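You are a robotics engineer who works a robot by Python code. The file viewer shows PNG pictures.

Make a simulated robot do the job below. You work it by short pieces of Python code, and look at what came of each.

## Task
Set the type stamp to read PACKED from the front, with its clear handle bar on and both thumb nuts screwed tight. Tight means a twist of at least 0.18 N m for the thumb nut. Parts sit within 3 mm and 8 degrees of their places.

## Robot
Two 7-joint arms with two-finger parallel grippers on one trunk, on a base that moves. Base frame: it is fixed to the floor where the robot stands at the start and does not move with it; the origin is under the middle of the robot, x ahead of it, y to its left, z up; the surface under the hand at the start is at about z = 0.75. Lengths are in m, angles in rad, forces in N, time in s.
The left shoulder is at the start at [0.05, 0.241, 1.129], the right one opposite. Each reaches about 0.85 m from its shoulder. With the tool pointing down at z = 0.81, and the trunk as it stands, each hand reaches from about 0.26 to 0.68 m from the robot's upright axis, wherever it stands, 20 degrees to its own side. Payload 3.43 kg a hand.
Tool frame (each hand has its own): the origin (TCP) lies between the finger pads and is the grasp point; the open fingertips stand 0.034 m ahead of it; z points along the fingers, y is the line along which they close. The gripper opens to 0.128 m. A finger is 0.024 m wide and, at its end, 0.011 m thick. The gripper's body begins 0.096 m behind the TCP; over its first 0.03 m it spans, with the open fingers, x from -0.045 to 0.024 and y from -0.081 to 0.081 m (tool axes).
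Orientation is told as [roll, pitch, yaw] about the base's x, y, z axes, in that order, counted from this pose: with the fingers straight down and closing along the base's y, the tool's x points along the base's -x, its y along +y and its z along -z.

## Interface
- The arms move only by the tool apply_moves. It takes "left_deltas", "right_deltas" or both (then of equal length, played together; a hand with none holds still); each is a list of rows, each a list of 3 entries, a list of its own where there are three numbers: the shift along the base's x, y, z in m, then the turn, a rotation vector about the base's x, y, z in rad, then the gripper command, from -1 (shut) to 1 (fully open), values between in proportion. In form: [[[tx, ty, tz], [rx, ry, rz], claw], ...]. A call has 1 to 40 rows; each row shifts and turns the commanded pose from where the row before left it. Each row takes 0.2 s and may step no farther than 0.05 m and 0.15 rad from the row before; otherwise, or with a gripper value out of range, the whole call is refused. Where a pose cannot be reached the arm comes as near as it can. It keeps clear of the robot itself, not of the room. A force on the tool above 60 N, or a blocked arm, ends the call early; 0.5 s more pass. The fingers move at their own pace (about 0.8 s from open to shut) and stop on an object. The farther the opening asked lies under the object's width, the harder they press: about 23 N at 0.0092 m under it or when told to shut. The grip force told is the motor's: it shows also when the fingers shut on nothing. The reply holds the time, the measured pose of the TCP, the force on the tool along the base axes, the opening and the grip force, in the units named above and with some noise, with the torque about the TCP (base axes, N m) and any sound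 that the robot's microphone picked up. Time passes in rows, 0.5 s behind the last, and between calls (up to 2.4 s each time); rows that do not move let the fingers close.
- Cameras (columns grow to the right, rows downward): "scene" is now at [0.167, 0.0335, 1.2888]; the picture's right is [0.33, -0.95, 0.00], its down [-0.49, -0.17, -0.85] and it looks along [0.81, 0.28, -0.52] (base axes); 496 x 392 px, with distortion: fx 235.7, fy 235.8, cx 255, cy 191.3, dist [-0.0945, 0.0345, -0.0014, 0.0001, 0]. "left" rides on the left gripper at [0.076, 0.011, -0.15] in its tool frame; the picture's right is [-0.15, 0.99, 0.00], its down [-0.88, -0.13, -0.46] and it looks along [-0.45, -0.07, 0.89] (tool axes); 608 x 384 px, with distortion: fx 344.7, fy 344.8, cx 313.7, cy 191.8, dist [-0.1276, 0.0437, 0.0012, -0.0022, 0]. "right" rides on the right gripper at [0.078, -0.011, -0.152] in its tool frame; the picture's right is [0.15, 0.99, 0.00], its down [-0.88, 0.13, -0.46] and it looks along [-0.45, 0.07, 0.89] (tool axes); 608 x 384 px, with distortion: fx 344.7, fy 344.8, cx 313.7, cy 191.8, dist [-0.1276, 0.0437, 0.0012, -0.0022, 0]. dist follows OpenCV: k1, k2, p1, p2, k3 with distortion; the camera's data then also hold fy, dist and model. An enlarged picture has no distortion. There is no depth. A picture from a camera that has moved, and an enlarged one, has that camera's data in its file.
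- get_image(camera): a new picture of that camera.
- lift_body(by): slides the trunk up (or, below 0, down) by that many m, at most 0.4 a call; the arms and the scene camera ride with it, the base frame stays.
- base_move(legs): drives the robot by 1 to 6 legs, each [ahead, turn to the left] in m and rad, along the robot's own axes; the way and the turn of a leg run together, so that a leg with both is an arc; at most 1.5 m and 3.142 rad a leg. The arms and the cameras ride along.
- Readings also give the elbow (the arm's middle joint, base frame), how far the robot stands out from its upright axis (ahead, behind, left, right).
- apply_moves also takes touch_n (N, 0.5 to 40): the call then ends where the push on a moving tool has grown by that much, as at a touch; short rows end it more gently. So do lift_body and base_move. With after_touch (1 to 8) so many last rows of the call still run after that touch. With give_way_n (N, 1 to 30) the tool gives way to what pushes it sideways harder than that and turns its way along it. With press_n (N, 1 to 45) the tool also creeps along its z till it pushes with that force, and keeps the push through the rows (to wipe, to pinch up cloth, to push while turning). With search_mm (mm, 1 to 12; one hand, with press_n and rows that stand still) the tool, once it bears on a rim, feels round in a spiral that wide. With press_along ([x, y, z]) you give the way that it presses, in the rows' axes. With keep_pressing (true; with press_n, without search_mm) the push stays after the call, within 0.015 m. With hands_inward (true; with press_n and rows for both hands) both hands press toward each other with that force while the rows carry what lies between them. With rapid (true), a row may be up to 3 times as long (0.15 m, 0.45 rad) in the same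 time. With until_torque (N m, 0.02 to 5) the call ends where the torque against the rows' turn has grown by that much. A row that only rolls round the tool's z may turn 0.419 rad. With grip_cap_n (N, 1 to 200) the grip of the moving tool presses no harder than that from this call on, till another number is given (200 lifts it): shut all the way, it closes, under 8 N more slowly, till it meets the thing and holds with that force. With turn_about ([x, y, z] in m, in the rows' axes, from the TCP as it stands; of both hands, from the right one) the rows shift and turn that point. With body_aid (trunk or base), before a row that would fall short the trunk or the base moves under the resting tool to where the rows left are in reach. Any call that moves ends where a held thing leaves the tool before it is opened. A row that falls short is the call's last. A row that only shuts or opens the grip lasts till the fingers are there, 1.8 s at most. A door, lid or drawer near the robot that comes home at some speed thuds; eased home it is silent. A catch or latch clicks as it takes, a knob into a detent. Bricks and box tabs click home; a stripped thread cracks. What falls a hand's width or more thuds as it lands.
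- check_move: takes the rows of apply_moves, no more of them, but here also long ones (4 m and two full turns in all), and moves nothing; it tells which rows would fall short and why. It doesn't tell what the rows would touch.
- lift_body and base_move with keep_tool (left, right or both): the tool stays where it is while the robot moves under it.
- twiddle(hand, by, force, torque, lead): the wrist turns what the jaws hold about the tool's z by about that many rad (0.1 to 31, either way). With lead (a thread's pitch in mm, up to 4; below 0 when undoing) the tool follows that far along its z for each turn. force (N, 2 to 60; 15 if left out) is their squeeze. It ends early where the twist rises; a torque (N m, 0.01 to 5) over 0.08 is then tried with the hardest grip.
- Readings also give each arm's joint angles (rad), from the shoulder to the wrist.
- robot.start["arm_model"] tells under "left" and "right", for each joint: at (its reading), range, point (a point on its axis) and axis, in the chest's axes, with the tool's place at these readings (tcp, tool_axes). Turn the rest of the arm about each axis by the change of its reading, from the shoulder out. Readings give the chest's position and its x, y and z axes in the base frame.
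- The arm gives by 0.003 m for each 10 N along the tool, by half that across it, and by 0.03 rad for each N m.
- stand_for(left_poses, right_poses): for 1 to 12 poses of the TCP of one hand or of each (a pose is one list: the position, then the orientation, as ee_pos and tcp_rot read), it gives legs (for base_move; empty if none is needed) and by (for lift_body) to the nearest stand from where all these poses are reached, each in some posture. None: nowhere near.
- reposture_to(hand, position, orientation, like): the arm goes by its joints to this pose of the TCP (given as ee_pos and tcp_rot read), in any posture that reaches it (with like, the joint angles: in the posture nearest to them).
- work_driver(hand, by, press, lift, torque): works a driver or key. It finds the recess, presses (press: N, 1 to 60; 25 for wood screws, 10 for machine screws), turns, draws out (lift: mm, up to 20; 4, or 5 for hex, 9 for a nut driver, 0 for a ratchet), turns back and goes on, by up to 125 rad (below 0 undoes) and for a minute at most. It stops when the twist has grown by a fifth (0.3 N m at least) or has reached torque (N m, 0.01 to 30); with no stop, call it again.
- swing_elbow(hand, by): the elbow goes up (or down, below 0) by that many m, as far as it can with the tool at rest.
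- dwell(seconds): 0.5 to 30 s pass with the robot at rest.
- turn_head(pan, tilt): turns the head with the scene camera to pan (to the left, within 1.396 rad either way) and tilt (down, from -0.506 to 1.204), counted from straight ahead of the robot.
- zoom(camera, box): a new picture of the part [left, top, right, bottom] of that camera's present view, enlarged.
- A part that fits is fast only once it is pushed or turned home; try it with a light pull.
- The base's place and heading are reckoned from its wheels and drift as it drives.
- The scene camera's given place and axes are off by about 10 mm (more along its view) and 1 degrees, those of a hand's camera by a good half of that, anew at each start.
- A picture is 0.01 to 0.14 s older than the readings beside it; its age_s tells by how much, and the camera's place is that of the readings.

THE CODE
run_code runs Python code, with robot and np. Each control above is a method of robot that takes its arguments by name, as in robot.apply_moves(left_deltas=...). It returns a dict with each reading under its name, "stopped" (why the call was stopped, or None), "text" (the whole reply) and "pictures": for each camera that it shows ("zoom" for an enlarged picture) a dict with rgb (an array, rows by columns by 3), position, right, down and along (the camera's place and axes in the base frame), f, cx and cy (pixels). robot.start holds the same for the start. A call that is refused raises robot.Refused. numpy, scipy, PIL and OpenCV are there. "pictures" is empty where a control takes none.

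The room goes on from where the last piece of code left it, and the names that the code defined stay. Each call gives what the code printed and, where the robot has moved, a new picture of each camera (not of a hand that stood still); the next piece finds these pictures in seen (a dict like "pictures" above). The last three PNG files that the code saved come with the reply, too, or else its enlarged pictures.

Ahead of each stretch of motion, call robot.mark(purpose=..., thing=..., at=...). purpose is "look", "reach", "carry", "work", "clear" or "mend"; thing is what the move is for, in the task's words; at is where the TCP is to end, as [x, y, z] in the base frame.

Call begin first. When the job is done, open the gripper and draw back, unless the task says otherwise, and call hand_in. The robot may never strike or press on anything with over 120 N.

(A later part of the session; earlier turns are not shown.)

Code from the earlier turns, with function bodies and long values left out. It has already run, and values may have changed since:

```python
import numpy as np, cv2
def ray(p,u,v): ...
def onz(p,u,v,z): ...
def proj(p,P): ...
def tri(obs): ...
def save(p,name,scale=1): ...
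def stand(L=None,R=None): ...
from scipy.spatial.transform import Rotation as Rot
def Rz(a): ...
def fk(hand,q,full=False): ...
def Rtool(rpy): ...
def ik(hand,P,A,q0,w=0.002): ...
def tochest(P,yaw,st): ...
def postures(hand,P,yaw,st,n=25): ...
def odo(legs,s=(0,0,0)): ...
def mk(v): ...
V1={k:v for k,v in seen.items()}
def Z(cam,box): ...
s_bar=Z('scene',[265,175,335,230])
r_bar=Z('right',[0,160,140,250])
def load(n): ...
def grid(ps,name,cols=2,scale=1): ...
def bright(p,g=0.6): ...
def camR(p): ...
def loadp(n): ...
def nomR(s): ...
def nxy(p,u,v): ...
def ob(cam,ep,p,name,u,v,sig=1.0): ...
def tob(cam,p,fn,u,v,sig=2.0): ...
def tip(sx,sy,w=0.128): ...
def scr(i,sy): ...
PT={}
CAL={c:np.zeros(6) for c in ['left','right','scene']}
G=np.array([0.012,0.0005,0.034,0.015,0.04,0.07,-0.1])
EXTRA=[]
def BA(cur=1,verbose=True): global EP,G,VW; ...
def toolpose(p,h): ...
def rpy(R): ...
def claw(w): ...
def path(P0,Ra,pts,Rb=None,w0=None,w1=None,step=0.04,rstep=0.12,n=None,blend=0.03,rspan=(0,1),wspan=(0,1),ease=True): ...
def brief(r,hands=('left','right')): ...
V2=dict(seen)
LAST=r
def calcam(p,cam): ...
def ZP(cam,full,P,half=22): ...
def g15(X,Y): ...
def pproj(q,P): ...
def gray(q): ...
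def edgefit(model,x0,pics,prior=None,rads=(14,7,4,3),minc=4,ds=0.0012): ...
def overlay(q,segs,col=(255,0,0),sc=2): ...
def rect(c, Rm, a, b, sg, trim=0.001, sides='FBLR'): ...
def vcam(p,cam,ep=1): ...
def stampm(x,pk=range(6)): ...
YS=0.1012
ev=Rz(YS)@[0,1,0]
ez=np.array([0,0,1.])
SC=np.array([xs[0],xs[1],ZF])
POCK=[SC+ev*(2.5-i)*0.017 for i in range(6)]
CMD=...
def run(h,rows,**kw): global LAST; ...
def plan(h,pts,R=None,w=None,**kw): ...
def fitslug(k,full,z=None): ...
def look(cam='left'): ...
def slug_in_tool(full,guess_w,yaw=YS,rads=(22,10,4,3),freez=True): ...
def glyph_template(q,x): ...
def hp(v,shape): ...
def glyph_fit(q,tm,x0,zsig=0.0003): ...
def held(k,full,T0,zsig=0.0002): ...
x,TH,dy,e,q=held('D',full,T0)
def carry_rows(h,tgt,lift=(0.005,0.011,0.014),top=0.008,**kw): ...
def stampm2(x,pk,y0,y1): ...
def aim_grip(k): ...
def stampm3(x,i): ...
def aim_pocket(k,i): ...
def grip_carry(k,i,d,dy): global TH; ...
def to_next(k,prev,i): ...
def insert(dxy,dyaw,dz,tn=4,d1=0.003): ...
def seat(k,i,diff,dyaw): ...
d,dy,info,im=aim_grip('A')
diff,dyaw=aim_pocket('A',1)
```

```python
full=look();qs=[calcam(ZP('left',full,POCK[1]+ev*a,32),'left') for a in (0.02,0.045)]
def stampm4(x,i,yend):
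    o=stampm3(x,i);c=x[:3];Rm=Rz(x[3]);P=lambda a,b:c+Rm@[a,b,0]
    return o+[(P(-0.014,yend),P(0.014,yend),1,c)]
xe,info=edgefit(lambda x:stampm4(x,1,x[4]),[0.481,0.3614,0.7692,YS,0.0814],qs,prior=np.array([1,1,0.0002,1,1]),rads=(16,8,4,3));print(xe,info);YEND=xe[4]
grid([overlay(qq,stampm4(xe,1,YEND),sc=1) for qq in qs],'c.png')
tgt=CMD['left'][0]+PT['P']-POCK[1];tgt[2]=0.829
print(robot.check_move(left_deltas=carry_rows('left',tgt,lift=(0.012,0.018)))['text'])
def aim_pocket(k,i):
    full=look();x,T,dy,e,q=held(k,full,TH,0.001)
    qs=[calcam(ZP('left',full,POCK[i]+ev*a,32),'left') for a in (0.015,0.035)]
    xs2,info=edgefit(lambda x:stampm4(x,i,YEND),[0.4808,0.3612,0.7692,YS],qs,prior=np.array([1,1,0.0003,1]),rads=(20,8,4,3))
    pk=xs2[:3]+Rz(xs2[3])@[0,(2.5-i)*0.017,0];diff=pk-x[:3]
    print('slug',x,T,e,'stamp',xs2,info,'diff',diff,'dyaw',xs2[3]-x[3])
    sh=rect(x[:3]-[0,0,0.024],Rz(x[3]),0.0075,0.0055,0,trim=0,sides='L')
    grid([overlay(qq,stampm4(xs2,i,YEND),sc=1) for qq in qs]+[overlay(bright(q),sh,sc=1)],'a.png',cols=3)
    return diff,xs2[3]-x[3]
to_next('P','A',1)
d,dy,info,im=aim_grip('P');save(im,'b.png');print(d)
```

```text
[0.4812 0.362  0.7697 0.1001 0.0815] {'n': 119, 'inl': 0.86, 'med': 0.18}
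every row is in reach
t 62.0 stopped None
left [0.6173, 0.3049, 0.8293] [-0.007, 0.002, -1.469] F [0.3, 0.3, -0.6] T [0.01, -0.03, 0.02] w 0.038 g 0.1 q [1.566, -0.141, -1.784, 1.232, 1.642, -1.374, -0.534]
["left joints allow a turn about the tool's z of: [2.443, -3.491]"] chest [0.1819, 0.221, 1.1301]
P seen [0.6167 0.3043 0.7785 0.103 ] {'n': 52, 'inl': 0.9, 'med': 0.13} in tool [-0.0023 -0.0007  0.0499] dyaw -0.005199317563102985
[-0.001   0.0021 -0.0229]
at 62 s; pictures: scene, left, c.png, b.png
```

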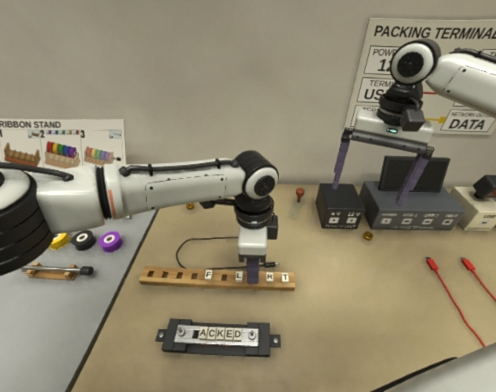

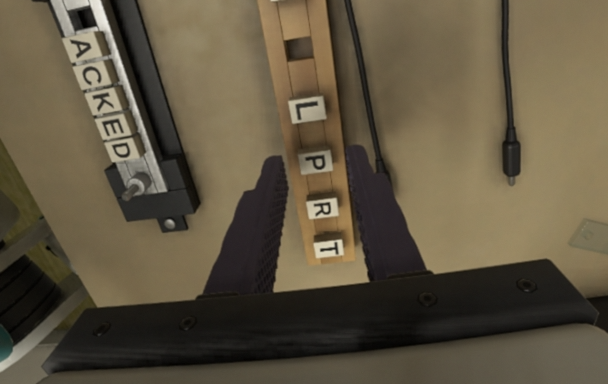

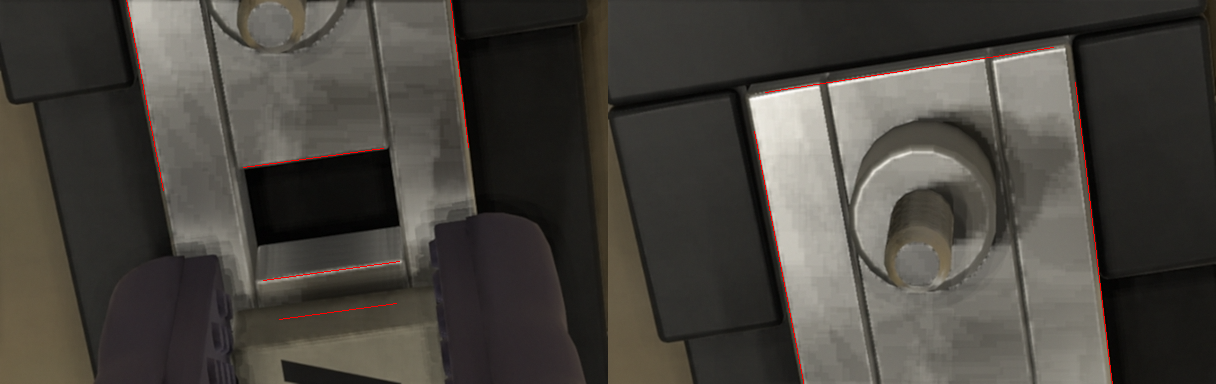

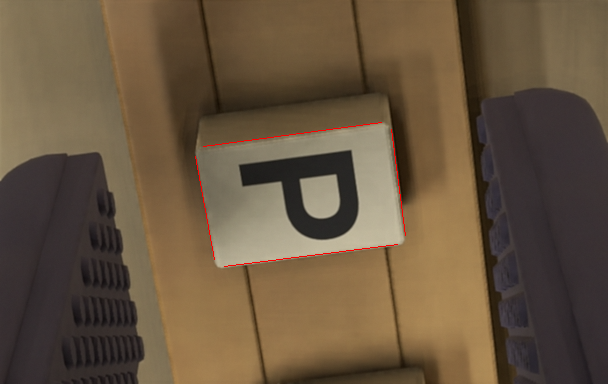

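```python
grip_carry('P',0,d,dy);diff,dyaw=aim_pocket('P',0)
```

```text
t 63.7 stopped None
left [0.6151, 0.3075, 0.8059] [0.0, 0.0, -1.477] F [-0.2, 0.0, 0.2] T [-0.01, 0.0, 0.0] w 0.021 g 23.4 q [1.524, -0.138, -1.81, 1.23, 1.606, -1.339, -0.536]
["left joints allow a turn about the tool's z of: [2.443, -3.491]"] chest [0.1818, 0.221, 1.1301]
held [0.6159 0.3042 0.7775 0.0997] [-0.0053  0.0001  0.0266] 0.004461447991664924 0.08
t 66.0 stopped None
left [0.475, 0.4083, 0.8263] [-0.004, -0.003, -1.484] F [-0.1, -0.2, -0.5] T [0.03, -0.03, 0.01] w 0.021 g 22.8 q [1.625, 0.375, -1.868, 2.011, 1.501, -1.297, -0.278]
["left joints allow a turn about the tool's z of: [2.618, -3.316]"] chest [0.1796, 0.2205, 1.133]
slug [0.4755 0.4042 0.7977 0.093 ] [-0.0052  0.0001  0.0266] 0.08 stamp [0.4813 0.3628 0.7698 0.0998] {'n': 75, 'inl': 0.93, 'med': 0.11} diff [ 0.0016  0.001  -0.0279] dyaw 0.0067785925528494745
at 66 s; pictures: scene, left, a.png
```

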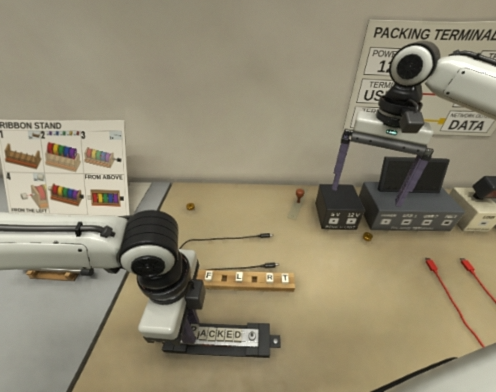

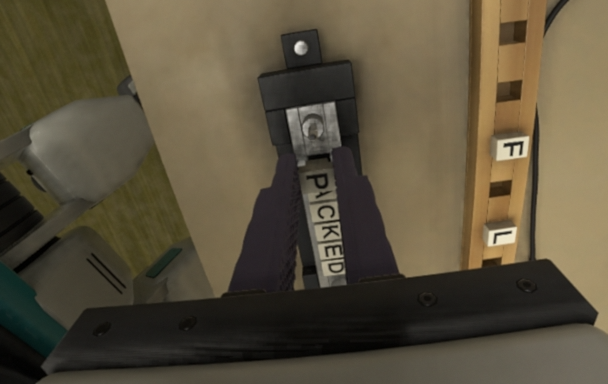

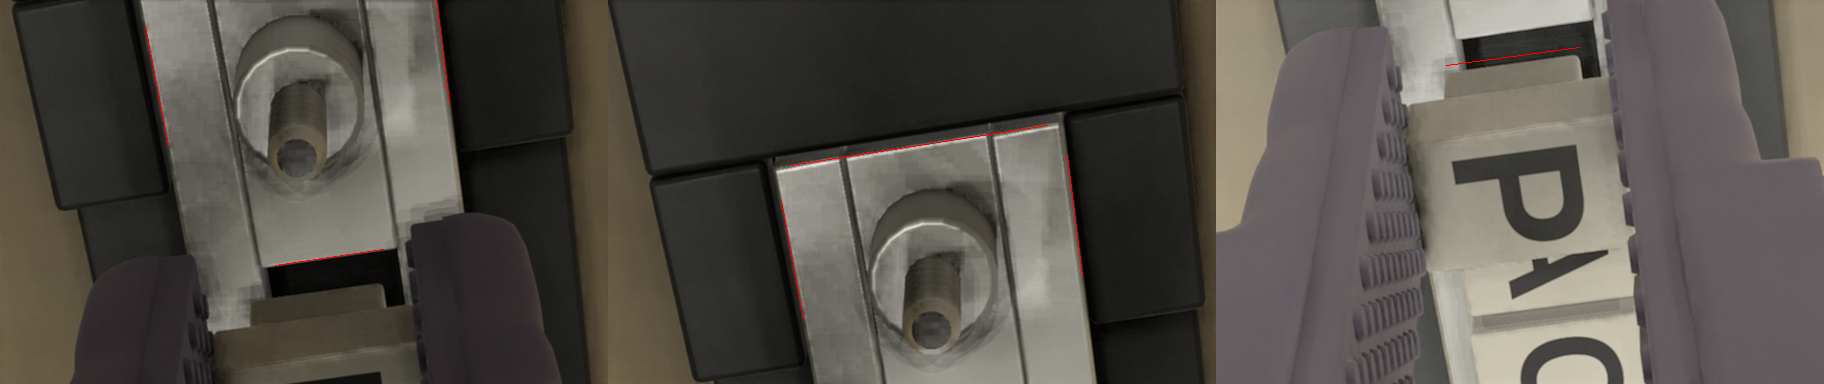

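```python
x=seat('P',0,diff,dyaw)
```

```text
t 67.8 stopped stopped in row 5 (left hand): the force on the tool changed by as much as was asked; the commanded pose now lies on the row's line, as far along as the tool got
left [0.476, 0.4079, 0.8066] [-0.003, -0.003, -1.477] F [-0.2, 0.2, 0.6] T [0.04, 0.02, 0.02] w 0.021 g 22.3 q [1.592, 0.363, -1.904, 1.984, 1.459, -1.264, -0.271]
["left joints allow a turn about the tool's z of: [2.618, -3.316]", "stopped in row 5 (left hand): the force on the tool changed by as much as was asked; the commanded pose now lies on the row's line, as far along as the tool got"] chest [0.1807, 0.2227, 1.1354]
seated [0.4767 0.4037 0.7781 0.0987] [-0.0052  0.0001  0.0266] 0.08 pocket [0.4757 0.4024 0.7661]
at 68 s; pictures: scene, left, b.png
```

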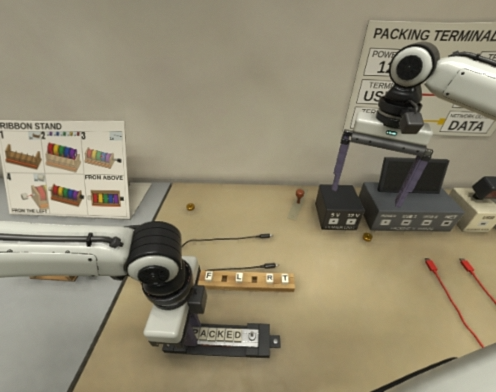

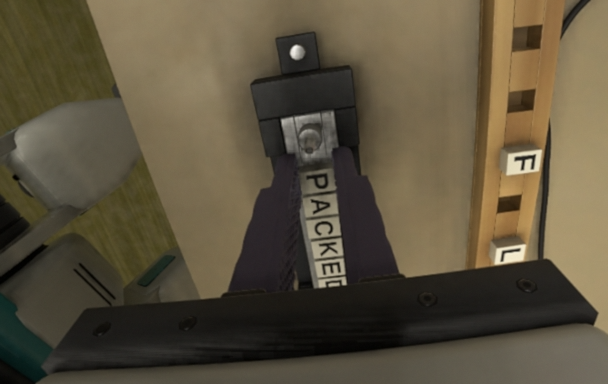

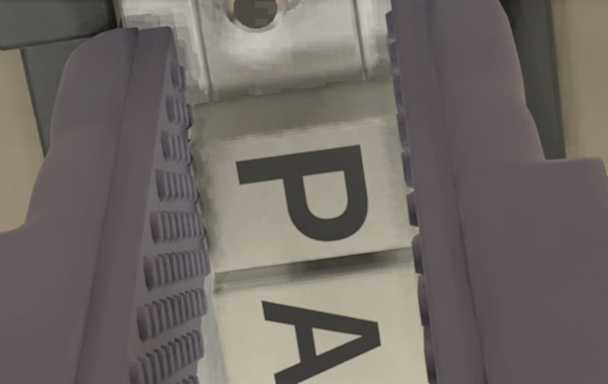

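```python
tgt=np.array([0.49,0.61,0.96])
robot.mark(purpose='clear',thing='type piece P',at=tgt.tolist())
r=run('left',[[[0,0,0],[0,0,0],claw(0.038)]])
rows=plan('left',[CMD['left'][0]+[0,0,0.075],tgt],w=0.06,wspan=(0.3,1),step=0.045,blend=0.035)
r=run('left',rows);brief(r,['left'])
KN=(PT['hole1']+PT['hole2'])/2;print(KN,np.linalg.norm(PT['hole1']-PT['hole2']))
def circ(c,rad,n=24,Rm=np.eye(3)):
    P=[c+Rm@[rad*np.cos(t),rad*np.sin(t),0] for t in np.linspace(0,2*np.pi,n+1)]
    return [(P[i],P[i+1],0,c) for i in range(n)]
segs=circ(KN,0.007)+circ(KN+[0,0,0.036],0.016)+circ(KN+[0,0,0.05],0.016)
grid([overlay(calcam(s_bar,'scene'),segs,sc=1),overlay(calcam(r_bar,'right'),segs,sc=1)],'a.png',scale=1.3)
q=calcam(V2['right'],'right');qs_=calcam(V1['scene'],'scene')
print('power unit',tri([(q,378,178),(qs_,811/2.5,514/2.5)]),tri([(q,391,268),(qs_,800/2.5,459/2.5)]),tri([(q,275,198),(qs_,912/2.5,516/2.5)]))
sz=Z('scene',[150,300,290,375])
```

```text
t 70.7 stopped None
left [0.4915, 0.6087, 0.9568] [0.003, 0.002, -1.48] F [-0.3, 0.8, 0.4] T [0.0, -0.01, -0.01] w 0.0597 g 0.2 q [1.843, 0.857, -1.714, 1.852, 1.758, -1.58, -0.927]
["left joints allow a turn about the tool's z of: [2.094, -4.189]"] chest [0.1808, 0.221, 1.1295]
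[0.9261 0.1939 0.7528] 0.14091062370436092
power unit (array([0.8224, 0.1295, 0.8305]), [np.float64(0.005244415451575039), np.float64(0.005244415451575036)]) (array([0.9364, 0.1358, 0.8267]), [np.float64(0.0006241756234488082), np.float64(0.0006241756234489032)]) (array([0.82  , 0.025 , 0.8464]), [np.float64(0.001154838150863444), np.float64(0.0011548381508633134)])
at 71 s; pictures: scene, left, a.png
```

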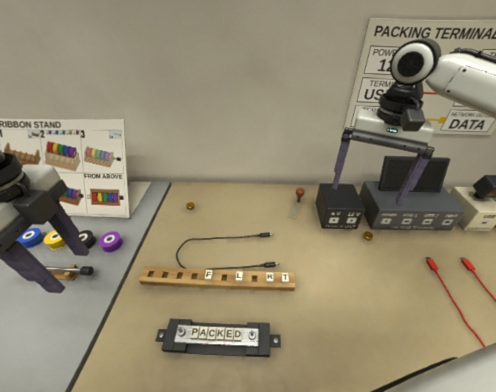

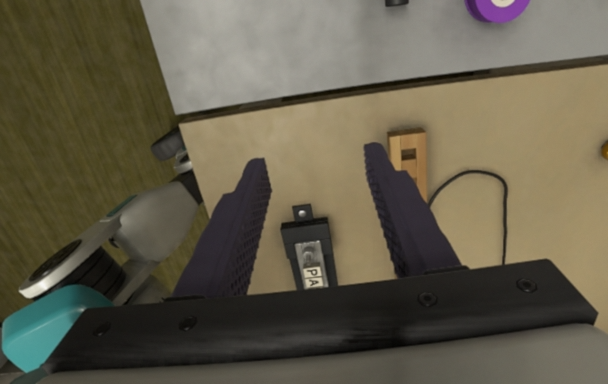

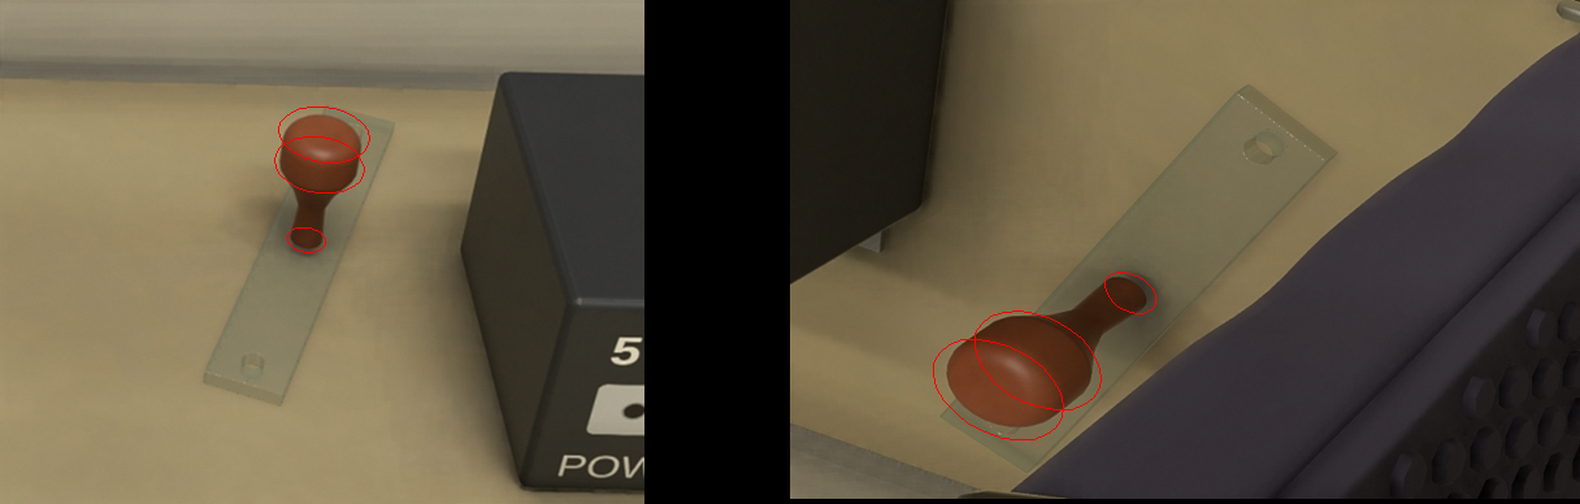

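```python
PSI=float(np.arctan2(*(PT['hole2']-PT['hole1'])[[1,0]]));print(PSI)
KH=np.array([KN[0],KN[1],0.797])
for al in [0.1,0.15,0.2,0.25]:
    Rg=Rtool([0,-al,PSI]);g=KH-Rg[:,2]*0.02;pre=g-Rg[:,2]*0.06
    Rs=Rtool([0,-al,YS+np.pi/2]);s_=np.array([SC[0],SC[1],0.826])-Rs[:,2]*0.02
    rows=[[list(pre-CMD['right'][0]),list(Rot.from_matrix(Rg@CMD['right'][1].T).as_rotvec()),0],[list(g-pre),[0,0,0],0],[[-0.02,0,0.08],[0,0,0],0],[list(s_-g+[0.02,0,-0.03]),[0,0,YS+np.pi/2-PSI],0],[[0,0,-0.05],[0,0,0],0]]
    print(al,robot.check_move(right_deltas=rows)['text'],ik('right',*(lambda P,R:(Rz(-0.43)@(P-[0.181,0.221,1.13]),Rz(-0.43)@R))(g,Rg),LAST['right_joint angles']))
```

```text
-0.2809396960088518
0.1 every row is in reach (array([ 1.3867,  0.3062, -1.2793,  0.378 ,  1.2182, -1.4215,  0.7759]), np.float64(6.581542101921009e-05), np.float64(0.3430953613027169))
0.15 every row is in reach (array([ 1.3779,  0.3924, -1.3637,  0.5731,  1.246 , -1.3978,  0.8961]), np.float64(1.1960420394206955e-05), np.float64(0.538236401549164))
0.2 every row is in reach (array([ 1.3708,  0.4453, -1.3979,  0.7036,  1.2221, -1.3757,  0.9843]), np.float64(4.804036394908087e-06), np.float64(0.6313915962555698))
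0.25 every row is in reach (array([ 1.3624,  0.4841, -1.416 ,  0.807 ,  1.1802, -1.358 ,  1.0598]), np.float64(3.3877989955295314e-06), np.float64(0.6491291722459578))
at 71 s; pictures: scene
```

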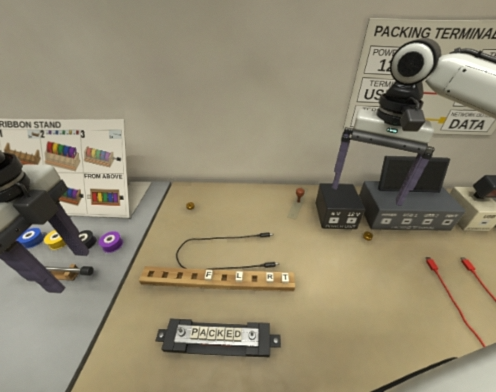

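```python
AL=0.17;Rg=Rtool([0,-AL,PSI]);g=KH-Rg[:,2]*0.02;pre=g-Rg[:,2]*0.05
rows=plan('right',[pre-Rg[:,2]*0.06+[-0.005,0,0],pre],Rg,w=0.052,wspan=(0,0.7),rspan=(0,0.8),step=0.04,blend=0.04)
print(len(rows),robot.check_move(right_deltas=rows)['text'])
robot.mark(purpose='reach',thing='clear handle bar',at=pre.tolist())
r=run('right',rows);brief(r,['right']);print(pre)
```

```text
9 every row is in reach
t 73.0 stopped None
right [0.914, 0.1953, 0.8654] [-0.001, -0.167, -0.285] F [0.5, 0.0, 0.1] T [0.04, -0.04, 0.0] w 0.0523 g 0.1 q [1.527, 0.482, -1.6, 0.759, 1.44, -1.421, 1.007]
["right joints allow a turn about the tool's z of: [1.92, -4.014]"] chest [0.1808, 0.2215, 1.1285]
[0.9147 0.1972 0.866 ]
at 73 s; pictures: scene, right
```

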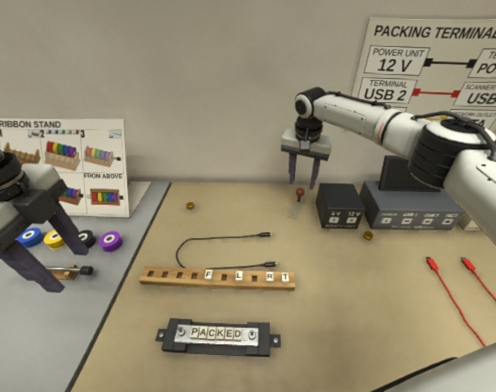

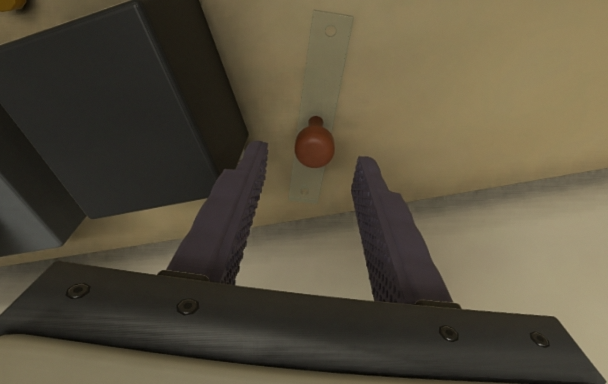

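```python
V4=dict(seen);full=V4['right'];Pt,Rt=toolpose(full,'right');print(Pt,rpy(Rt))
h1=ZP('right',full,PT['hole1'],30);h2=ZP('right',full,PT['hole2'],30);h3=ZP('right',full,KH,32);h4=Z('right',[245,125,385,213])
def stretch(p,lo=2,hi=99.5):
    q=dict(p);a=p['rgb'].astype(float);l,h=np.percentile(a,lo),np.percentile(a,hi);q['rgb']=np.clip((a-l)/(h-l)*255,0,255).astype(np.uint8);return q
def chs(p):
    q=dict(p);a=p['rgb'].astype(float);l=np.percentile(a,1,axis=(0,1));h=np.percentile(a,99.7,axis=(0,1));q['rgb']=np.clip((a-l)/(h-l)*255,0,255).astype(np.uint8);return q
grid([chs(h1),chs(h2),bright(h3,0.7),bright(h4)],'a.png',scale=1.5)
```

```text
[0.9144 0.196  0.865 ] [-0.0012 -0.1644 -0.2829]
at 73 s; pictures: a.png
```

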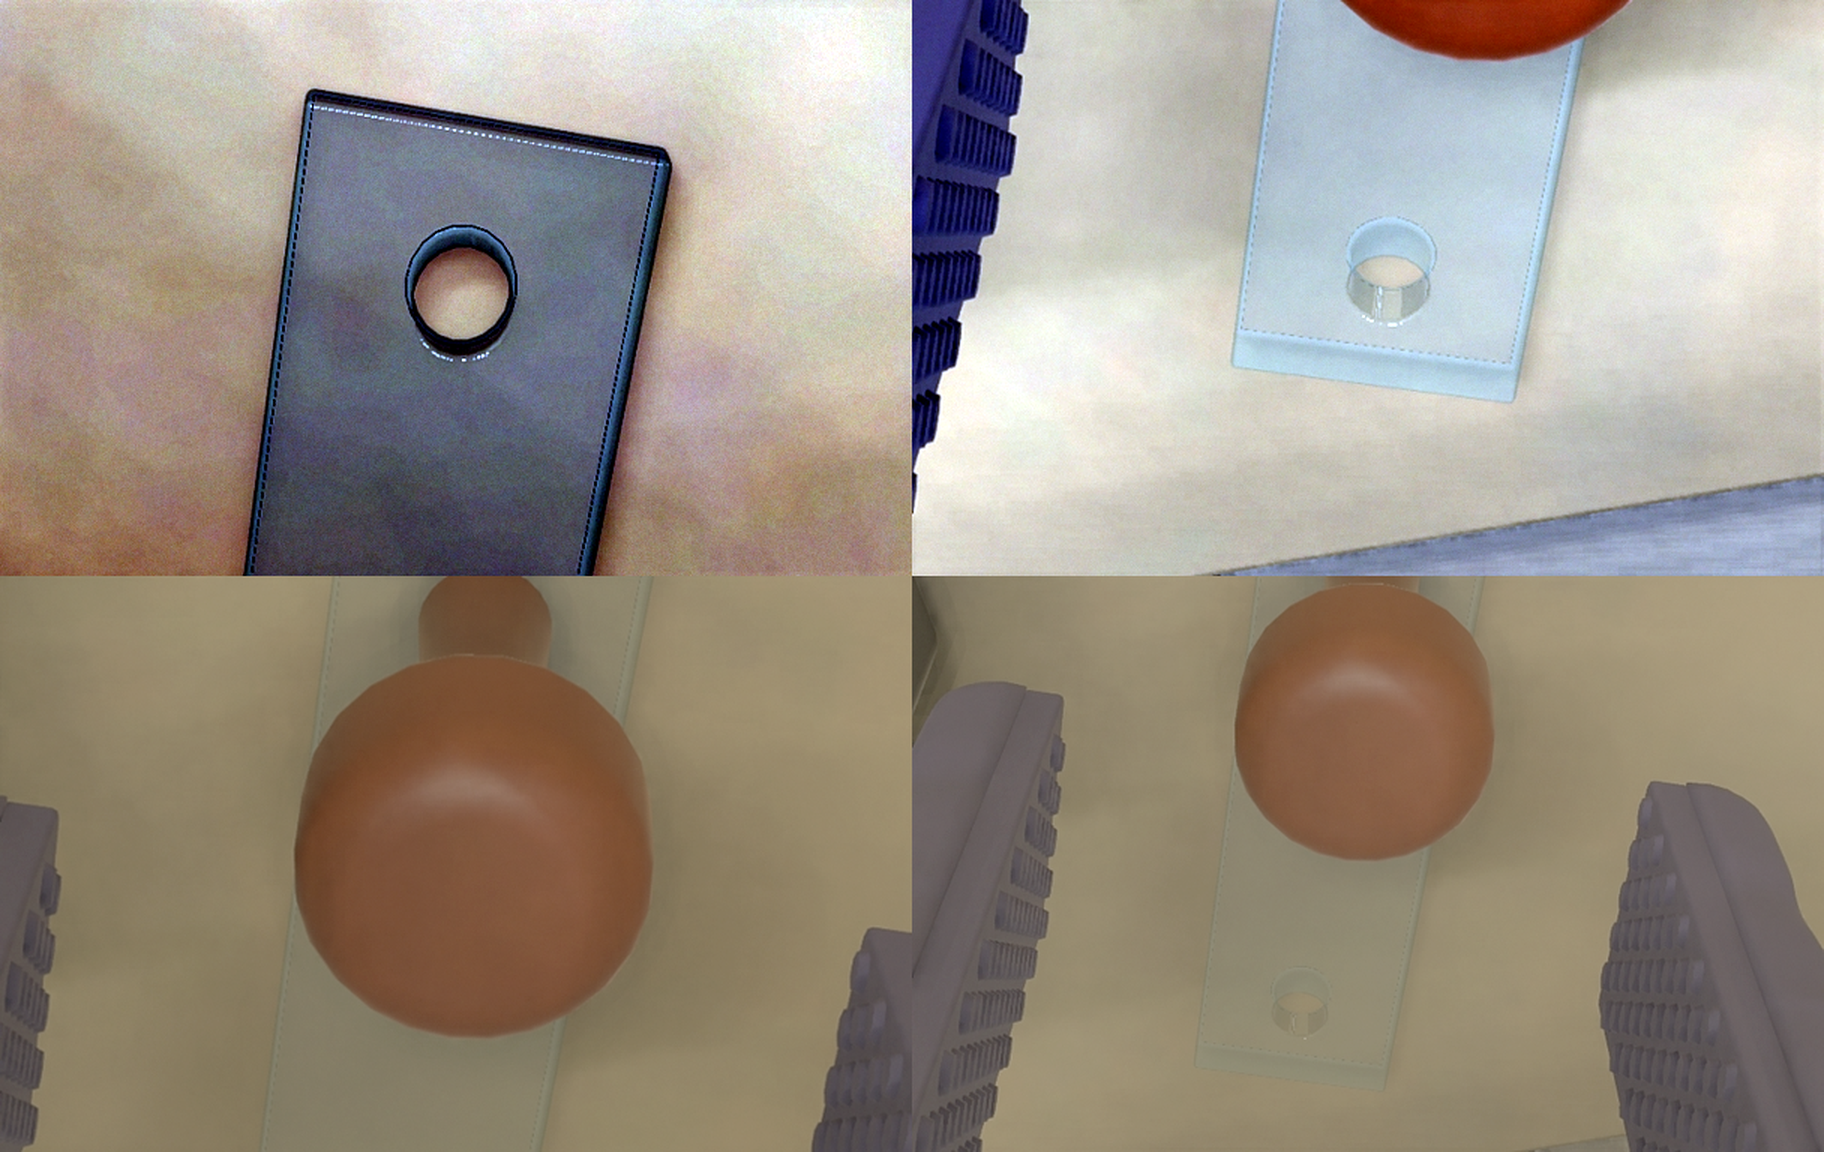

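```python
for p,n,X,Y in [(h1,'hole1',462,302),(h1,'bc1',309,104),(h1,'bc2',665,163),(h2,'hole2',1388,290),(h2,'bc3',1232,366),(h2,'bc4',1514,402)]: ob('right',1,p,n,*g15(X,Y),1.5)
tob('right',h4,tip(1,-1,0.0523),*g15(1062,695),1.5);tob('right',h4,tip(1,1,0.0523),*g15(1650,784),1.5)
EXTRA.append(lambda D:[(np.linalg.norm(D['hole1']-D['hole2'])-np.linalg.norm(D['studL']-D['studR']))/0.0001])
CALL=CAL['left'].copy()
BA(verbose=False);print(CAL,G)
for k in ['hole1','hole2','bc1','bc2','bc3','bc4','studL','studR','colL','nut2t','nut1']: print(k,PT[k])
q1_,q2_,q3_=[calcam(h,'right') for h in (h1,h2,h3)]
def holes_at(z): return onz(q1_,*g15(462,302),z),onz(q2_,*g15(1388,290),z)
from scipy.optimize import brentq
zb=brentq(lambda z:np.linalg.norm(np.subtract(*holes_at(z)))-0.14,0.7,0.8);H1,H2=holes_at(zb);print(zb,H1,H2)
KN=(H1+H2)/2;PSI=float(np.arctan2(*(H2-H1)[[1,0]]));print(KN,PSI)
for t in [0.004,0.005,0.006]: print(t,(pproj(q2_,H2-[0,0,t])+0.5)*1.5+[912,0])
print('hole dia',np.linalg.norm(onz(q1_,*g15(407,283),zb-0.005)-onz(q1_,*g15(517,283),zb-0.005)),np.linalg.norm(onz(q1_,*g15(413,293),zb-0.002)-onz(q1_,*g15(510,293),zb-0.002)))
segs=circ(KN,0.006)+circ(KN+[0,0,0.035],0.014)+circ(KN+[0,0,0.044],0.014)+circ(KN+[0,0,0.048],0.010)
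grid([overlay(bright(q3_),segs,sc=1),overlay(calcam(s_bar,'scene'),segs,sc=1)],'a.png',scale=1.3)
```

```text
{'left': array([-0.0042, -0.0017, -0.0048, -0.0008, -0.0021, -0.0156]), 'right': array([ 0.0007,  0.0041, -0.0036,  0.0003, -0.0003, -0.0057]), 'scene': array([-0.0013,  0.008 , -0.0056, -0.0078,  0.0139, -0.0139])} [ 0.0118  0.0009  0.0346  0.0228  0.0294  0.0536 -0.1041]
hole1 [0.8587 0.2139 0.7531]
hole2 [0.9937 0.1756 0.7532]
bc1 [0.8437 0.2039 0.753 ]
bc2 [0.8512 0.2301 0.7524]
bc3 [1.001  0.1591 0.7535]
bc4 [1.0094 0.1858 0.7523]
studL [0.4731 0.4298 0.7938]
studR [0.4875 0.2902 0.7938]
colL [0.4731 0.4298 0.7772]
nut2t [ 0.7967 -0.0053  0.7623]
nut1 [0.8556 0.5475 0.7531]
0.7539816152640026 [0.8586 0.2142 0.754 ] [0.9933 0.176  0.754 ]
[0.9259 0.1951 0.754 ] -0.27614165487944964
0.004 [[1390.3933  265.8224]]
0.005 [[1390.8607  259.7309]]
0.006 [[1391.3256  253.6702]]
hole dia 0.00863301143090744 0.007537760361978655
at 73 s; pictures: a.png
```

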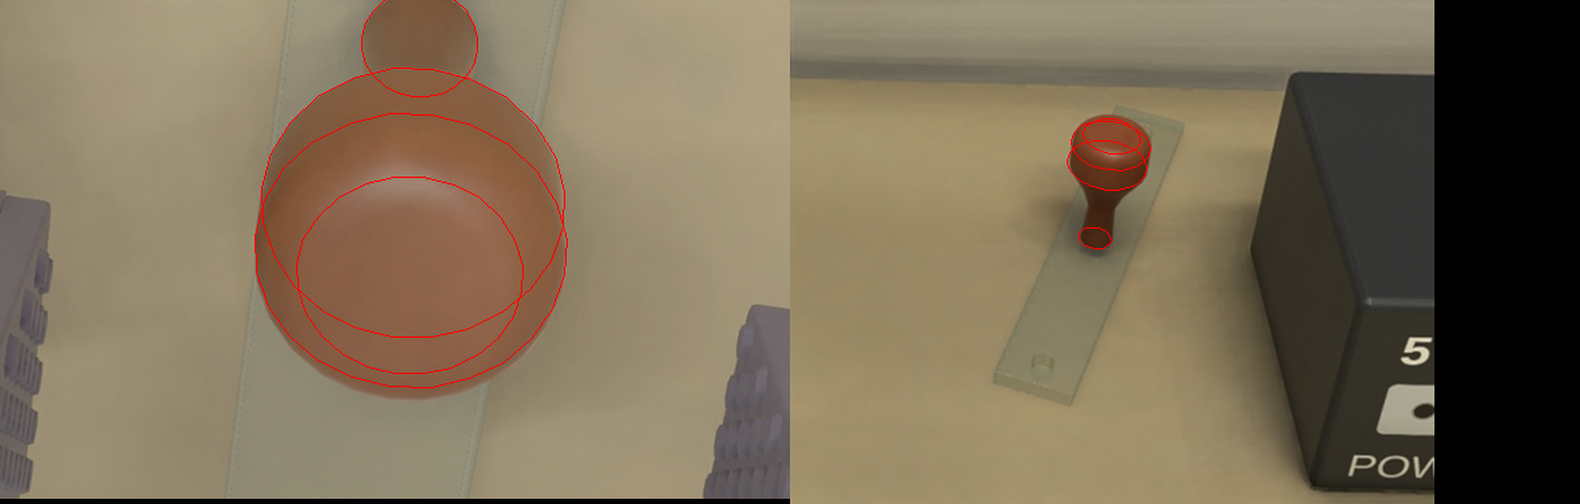

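```python
KH=KN+[0,0,0.0405];T=Rt.T@(KH-Pt);print(T)
d=Rt@(T-[0,0,0.02]);tgt=CMD['right'][0]+d;dy=PSI-rpy(Rt)[2];print(d,dy)
robot.mark(purpose='reach',thing='clear handle bar',at=tgt.tolist())
r=run('right',plan('right',[tgt],Rz(dy)@CMD['right'][1],n=4)+[[[0,0,0],[0,0,0],-1]]);brief(r,['right'])
full=look('right');V5=full;Pt,Rt=toolpose(full,'right');print(Pt,rpy(Rt),Rt.T@(KH-Pt))
h1=ZP('right',full,H1,30);h2=ZP('right',full,H2,30)
q1_,q2_=calcam(h1,'right'),calcam(h2,'right')
grid([overlay(chs(q1_),circ(H1,0.0043),sc=1),overlay(chs(q2_),circ(H2,0.0043),sc=1)],'a.png',scale=1.5)
```

```text
[0.0004 0.0025 0.0714]
[ 0.0084  0.0001 -0.0508] 0.006800104794336015
t 75.0 stopped None
right [0.9227, 0.195, 0.815] [0.001, -0.172, -0.278] F [0.1, 1.0, 0.1] T [-0.01, -0.02, -0.03] w 0.0266 g 22.8 q [1.436, 0.421, -1.585, 0.627, 1.415, -1.328, 0.942]
["right joints allow a turn about the tool's z of: [2.094, -3.84]"] chest [0.181, 0.2217, 1.1283]
[0.9235 0.1954 0.8153] [ 0.0011 -0.1705 -0.278 ] [0.0012 0.0004 0.021 ]
at 75 s; pictures: scene, right, a.png
```

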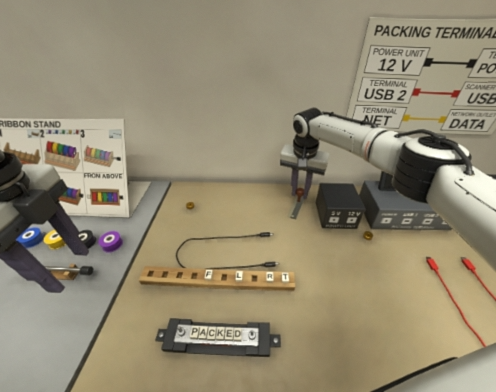

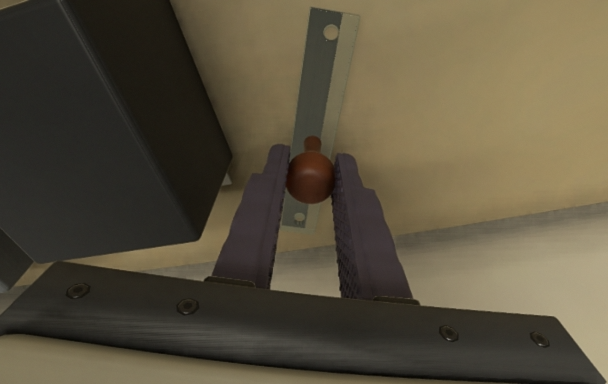

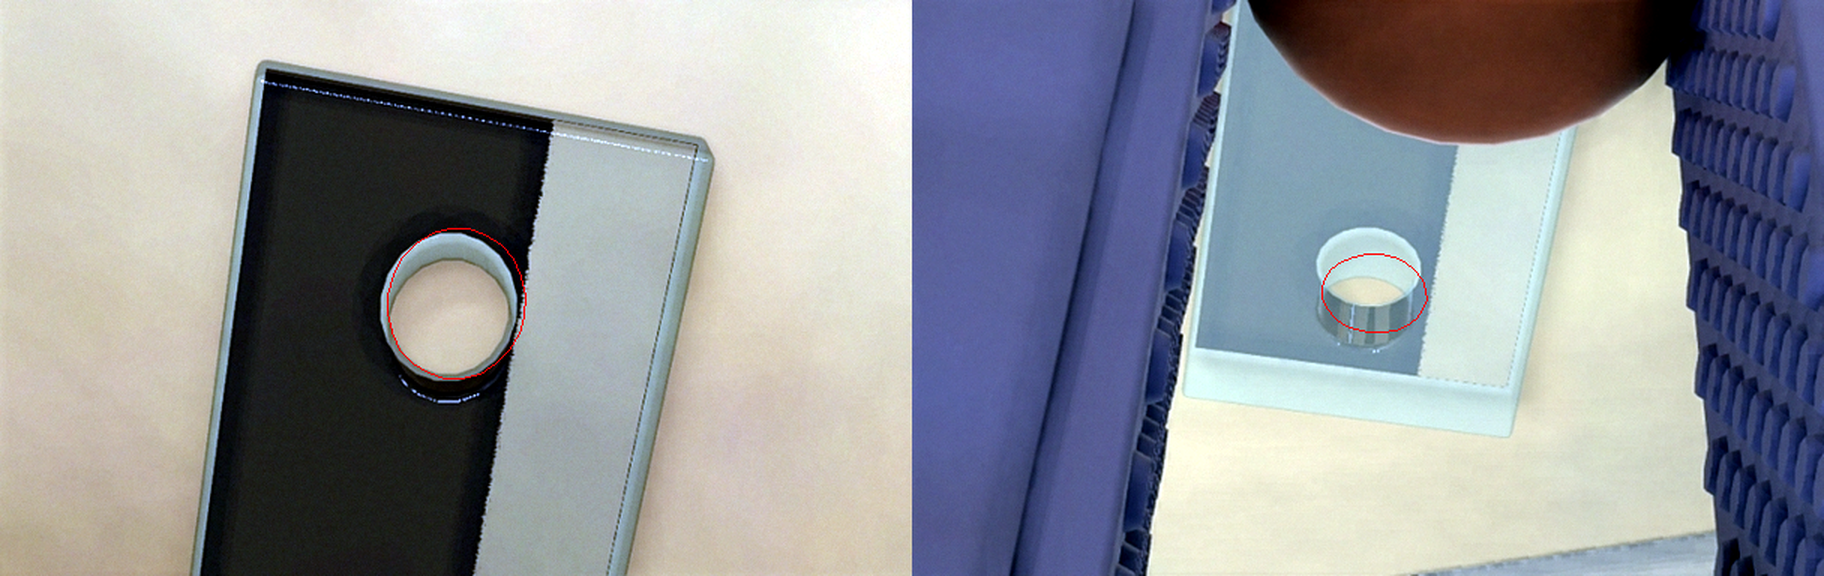

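```python
def holes_at(z): return onz(q1_,*g15(449,330),z),onz(q2_,*g15(1365,313),z)
zb=brentq(lambda z:np.linalg.norm(np.subtract(*holes_at(z)))-0.14,0.7,0.8);H1,H2=holes_at(zb);print(zb,H1,H2)
H1T,H2T=Rt.T@(H1-Pt),Rt.T@(H2-Pt);UPT=Rt.T@ez;print(H1T,H2T,UPT)
psi=float(np.arctan2(*(H2-H1)[[1,0]]));turn=YS+np.pi/2-psi;print(psi,turn)
mid=(H1+H2)/2;Rs=Rz(turn)@CMD['right'][1]
SM=(PT['studL']+PT['studR'])/2+[0.0005,0.0005,0.002]
tgt=np.array([SM[0],SM[1],SM[2]+0.006+0.009])-Rz(turn)@(mid-Pt)+(CMD['right'][0]-Pt)*0;print(tgt)
P0=CMD['right'][0]
rows=plan('right',[P0+[-0.004,0.002,0.085],[tgt[0]+0.015,tgt[1]-0.005,P0[2]+0.09],tgt],Rs,rspan=(0.2,0.92),step=0.04,rstep=0.14,blend=0.05)
print(len(rows),robot.check_move(right_deltas=rows)['text'])
robot.mark(purpose='carry',thing='clear handle bar',at=tgt.tolist())
r=run('right',rows);brief(r,['right'])
```

```text
0.75497739922414 [0.8597 0.2136 0.755 ] [0.9944 0.1751 0.755 ]
[ 0.0756 -0.      0.0483] [-0.0624 -0.0001  0.072 ] [-0.1697  0.001  -0.9855]
-0.27833979704312 1.9503361238380166
[0.4811 0.3568 0.8711]
26 every row is in reach
t 80.7 stopped None
right [0.4803, 0.3549, 0.8708] [0.004, -0.167, 1.67] F [0.4, -0.2, -0.6] T [-0.03, -0.01, 0.04] w 0.0266 g 22.9 q [1.501, 0.389, -1.602, 2.114, 1.41, -1.405, 0.494]
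["right joints allow a turn about the tool's z of: [2.618, -3.491]"] chest [0.1807, 0.2213, 1.1307]
at 81 s; pictures: scene, right
```

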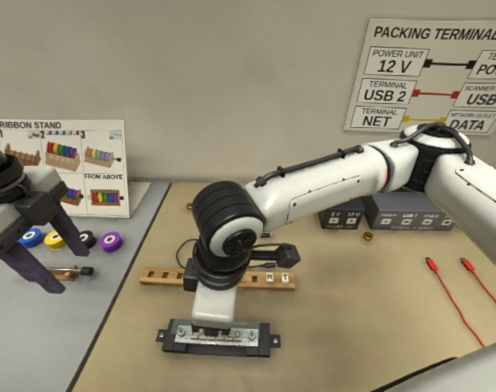

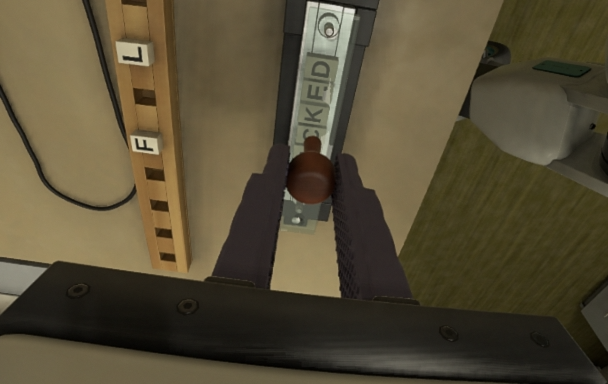

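```python
full=seen['right'];Pt,Rt=toolpose(full,'right');print(Pt,rpy(Rt))
H1,H2=Pt+Rt@H1T,Pt+Rt@H2T;print(H1,H2,Rt@UPT)
h1=ZP('right',full,H1,30);h2=ZP('right',full,H2-[0,0,0.01],30)
q1_,q2_=calcam(h1,'right'),calcam(h2,'right')
fl=look('left');l2=ZP('left',fl,PT['studL']+[0,0,0.005],25);s2=Z('scene',[160,305,270,360])
sg=circ(H1,0.0043)+circ(H2,0.0043)
grid([overlay(q1_,sg,sc=1),overlay(bright(q2_,0.7),sg,sc=1),overlay(calcam(l2,'left'),sg,sc=1),s2],'a.png',scale=1.5)
```

```text
[0.4801 0.3568 0.8718] [ 0.0051 -0.1674  1.6694]
[0.4864 0.2906 0.8116] [0.4726 0.4299 0.8112] [0.0037 0.0035 1.    ]
at 81 s; pictures: a.png
```

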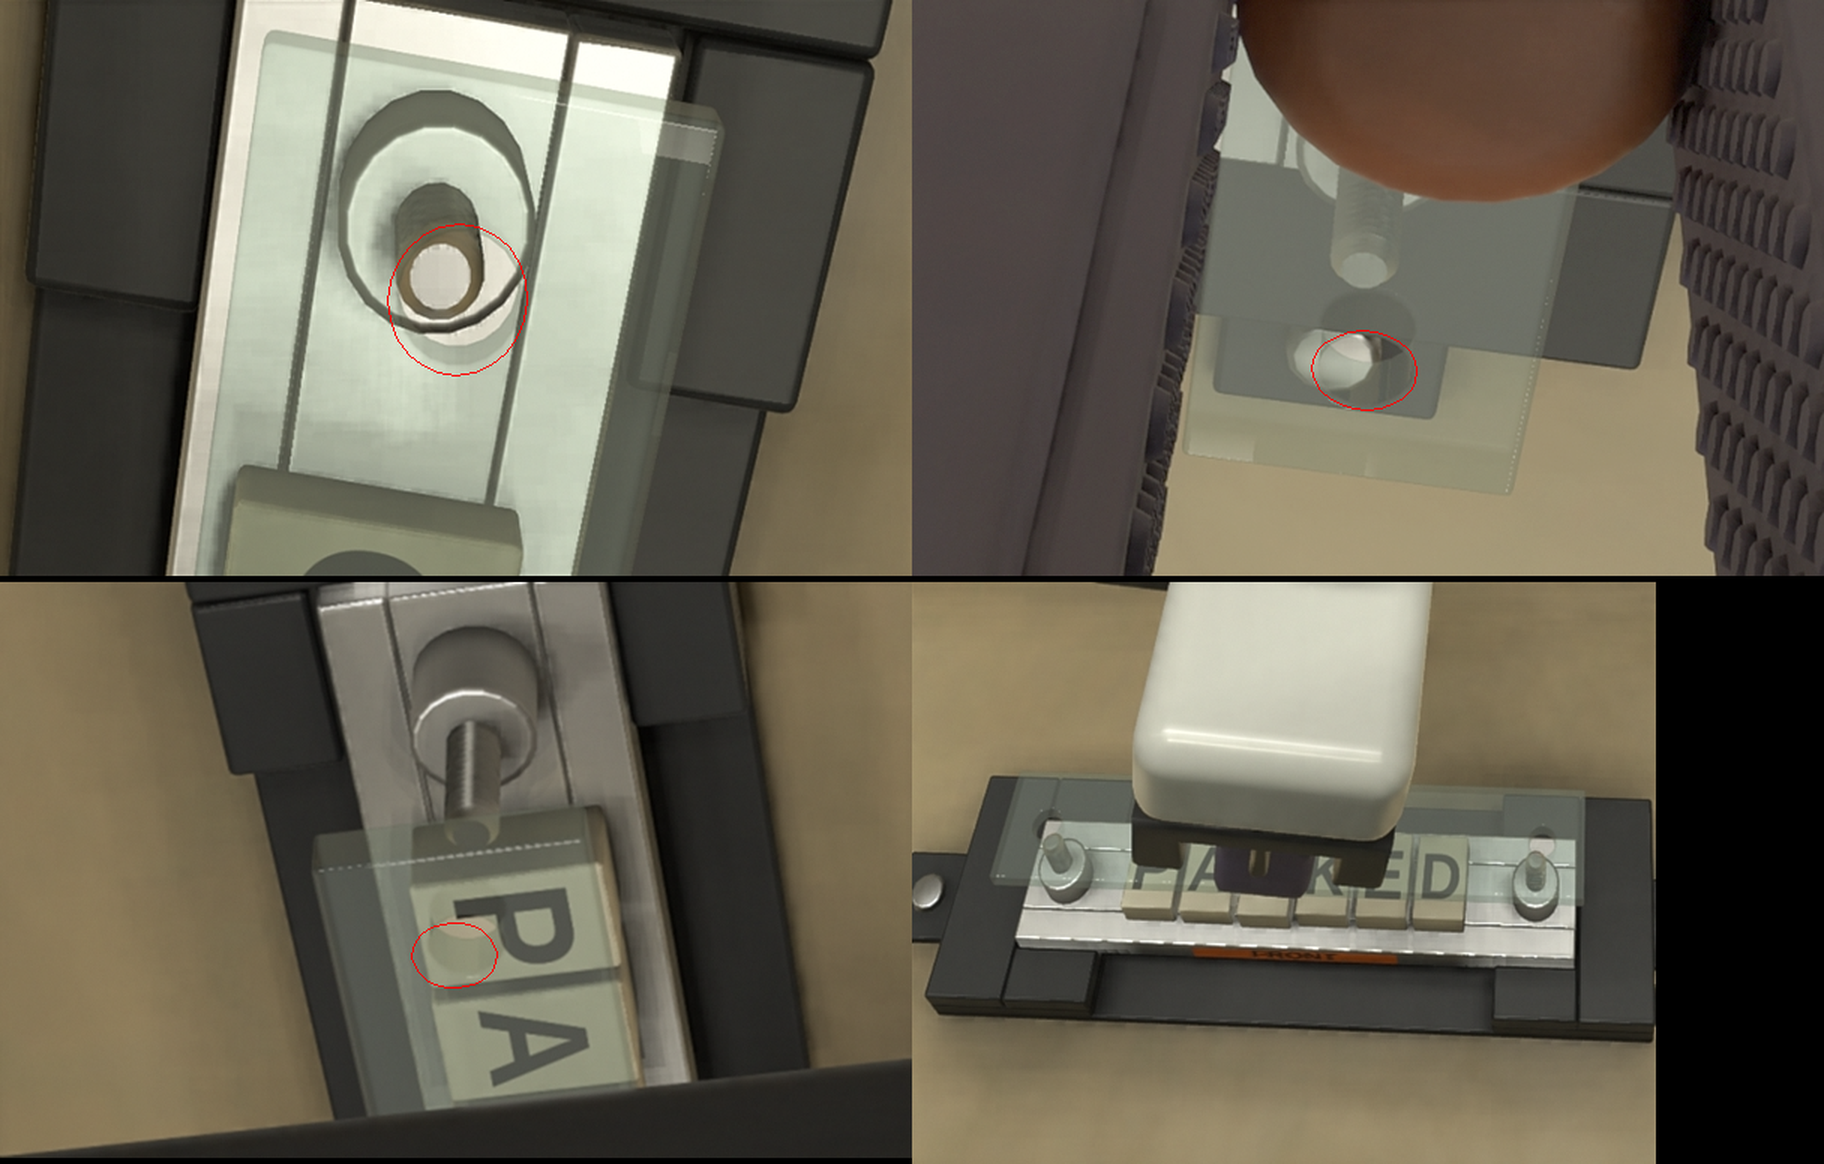

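```python
def pair(a,b):
    f=lambda z:(onz(q1_,*g15(*a),z),onz(q2_,*g15(*b),z))
    z=brentq(lambda z:np.linalg.norm(np.subtract(*f(z)))-0.14,0.7,0.87);return f(z)
S1,S2=pair((440,276),(1365,270));Hn1,Hn2=pair((465,308),(1366,368));print(S1,S2,Hn1,Hn2)
print('offsets',S1-Hn1,S2-Hn2)
for z in [0.777,0.779,0.781]: print('collar',onz(q1_,*g15(436,229),z))
ql=calcam(l2,'left');f2=lambda X,Y:((X+0.5)/1.5-0.5,(Y-582+0.5)/1.5-0.5)
print('left cam: stud',onz(ql,*f2(471,833),S2[2]),'hole',onz(ql,*f2(466,953),Hn2[2]))
```

```text
[0.4868 0.2923 0.7965] [0.473  0.4316 0.7965] [0.4858 0.2911 0.8101] [0.4724 0.4305 0.8101]
offsets [ 0.001   0.0011 -0.0136] [ 0.0006  0.0011 -0.0136]
collar [0.4865 0.2929 0.777 ]
collar [0.4867 0.2926 0.779 ]
collar [0.4868 0.2923 0.781 ]
left cam: stud [0.4743 0.4336 0.7965] hole [0.4737 0.4293 0.8101]
at 81 s; pictures: none, as the robot has not moved
```

```python
fs=look('scene');sa=ZP('scene',fs,S2+[0,0,0.005],14);sb=ZP('scene',fs,S1+[0,0,0.005],14);l3=ZP('left',fl,Hn2-[0,0,0.006],16)
grid([chs(sa),chs(sb),chs(l3)],'a.png',cols=3,scale=1)
print(sa['rgb'].shape,l3['rgb'].shape,sa['f'],l3['f'])
```

```text
(388, 496, 3) (384, 608, 3) 2883.7 4054.6
at 81 s; pictures: a.png
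```

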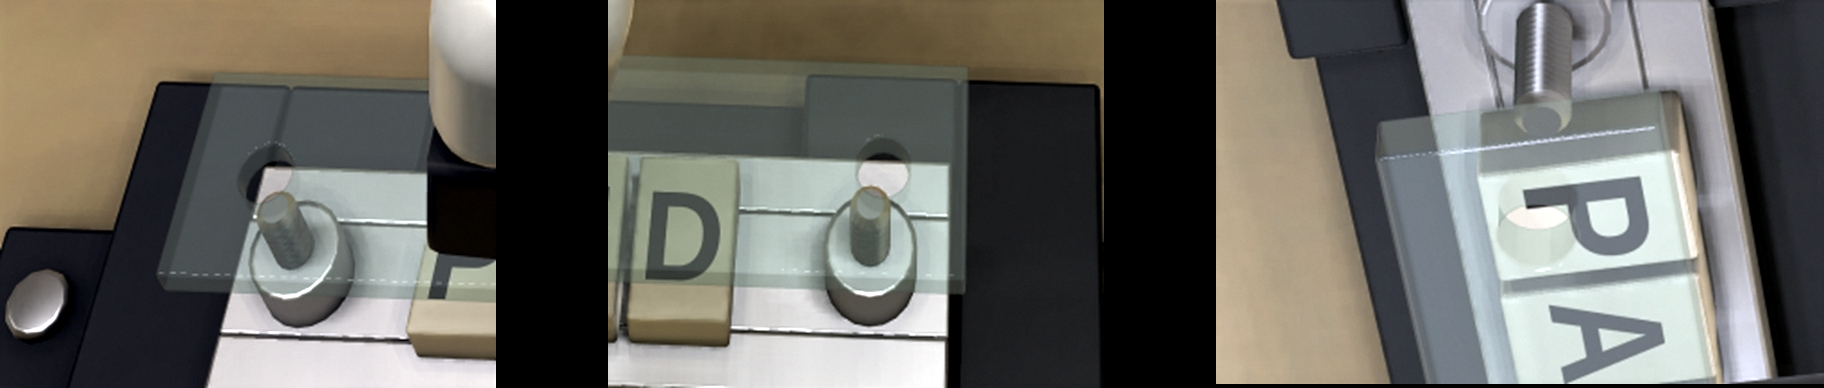

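```python
qa,qb,ql3=calcam(sa,'scene'),calcam(sb,'scene'),calcam(l3,'left')
def rel(q,S_,su,hu):
    q=dict(q);e=pproj(q,S_)[0]-su;return (q,hu[0]+e[0],hu[1]+e[1])
o2=[rel(q2_,S2,g15(1365,270),g15(1366,368)),rel(qa,S2,(275,208),(262,171)),rel(ql3,S2,(325,121),(319,236))]
o1=[rel(q1_,S1,g15(440,276),g15(465,308)),rel(qb,S1,(263,204),(276,164))]
X2,r2=tri(o2);X1,r1=tri(o1);print(S2-X2,r2,S1-X1,r1)
print(S2-tri(o2[:2])[0],S2-tri(o2[1:])[0],S2-tri(o2[::2])[0])
```

```text
[ 0.0004  0.0017 -0.0149] [np.float64(0.0003939146144202229), np.float64(0.0004392965727901954), np.float64(0.0001478042767082404)] [ 0.0007  0.0019 -0.0175] [np.float64(6.053887985136826e-05), np.float64(6.0538879851377284e-05)]
[ 0.0003  0.0013 -0.0142] [ 0.0004  0.0014 -0.0154] [ 0.0004  0.002  -0.0147]
at 81 s; pictures: none, as the robot has not moved
```

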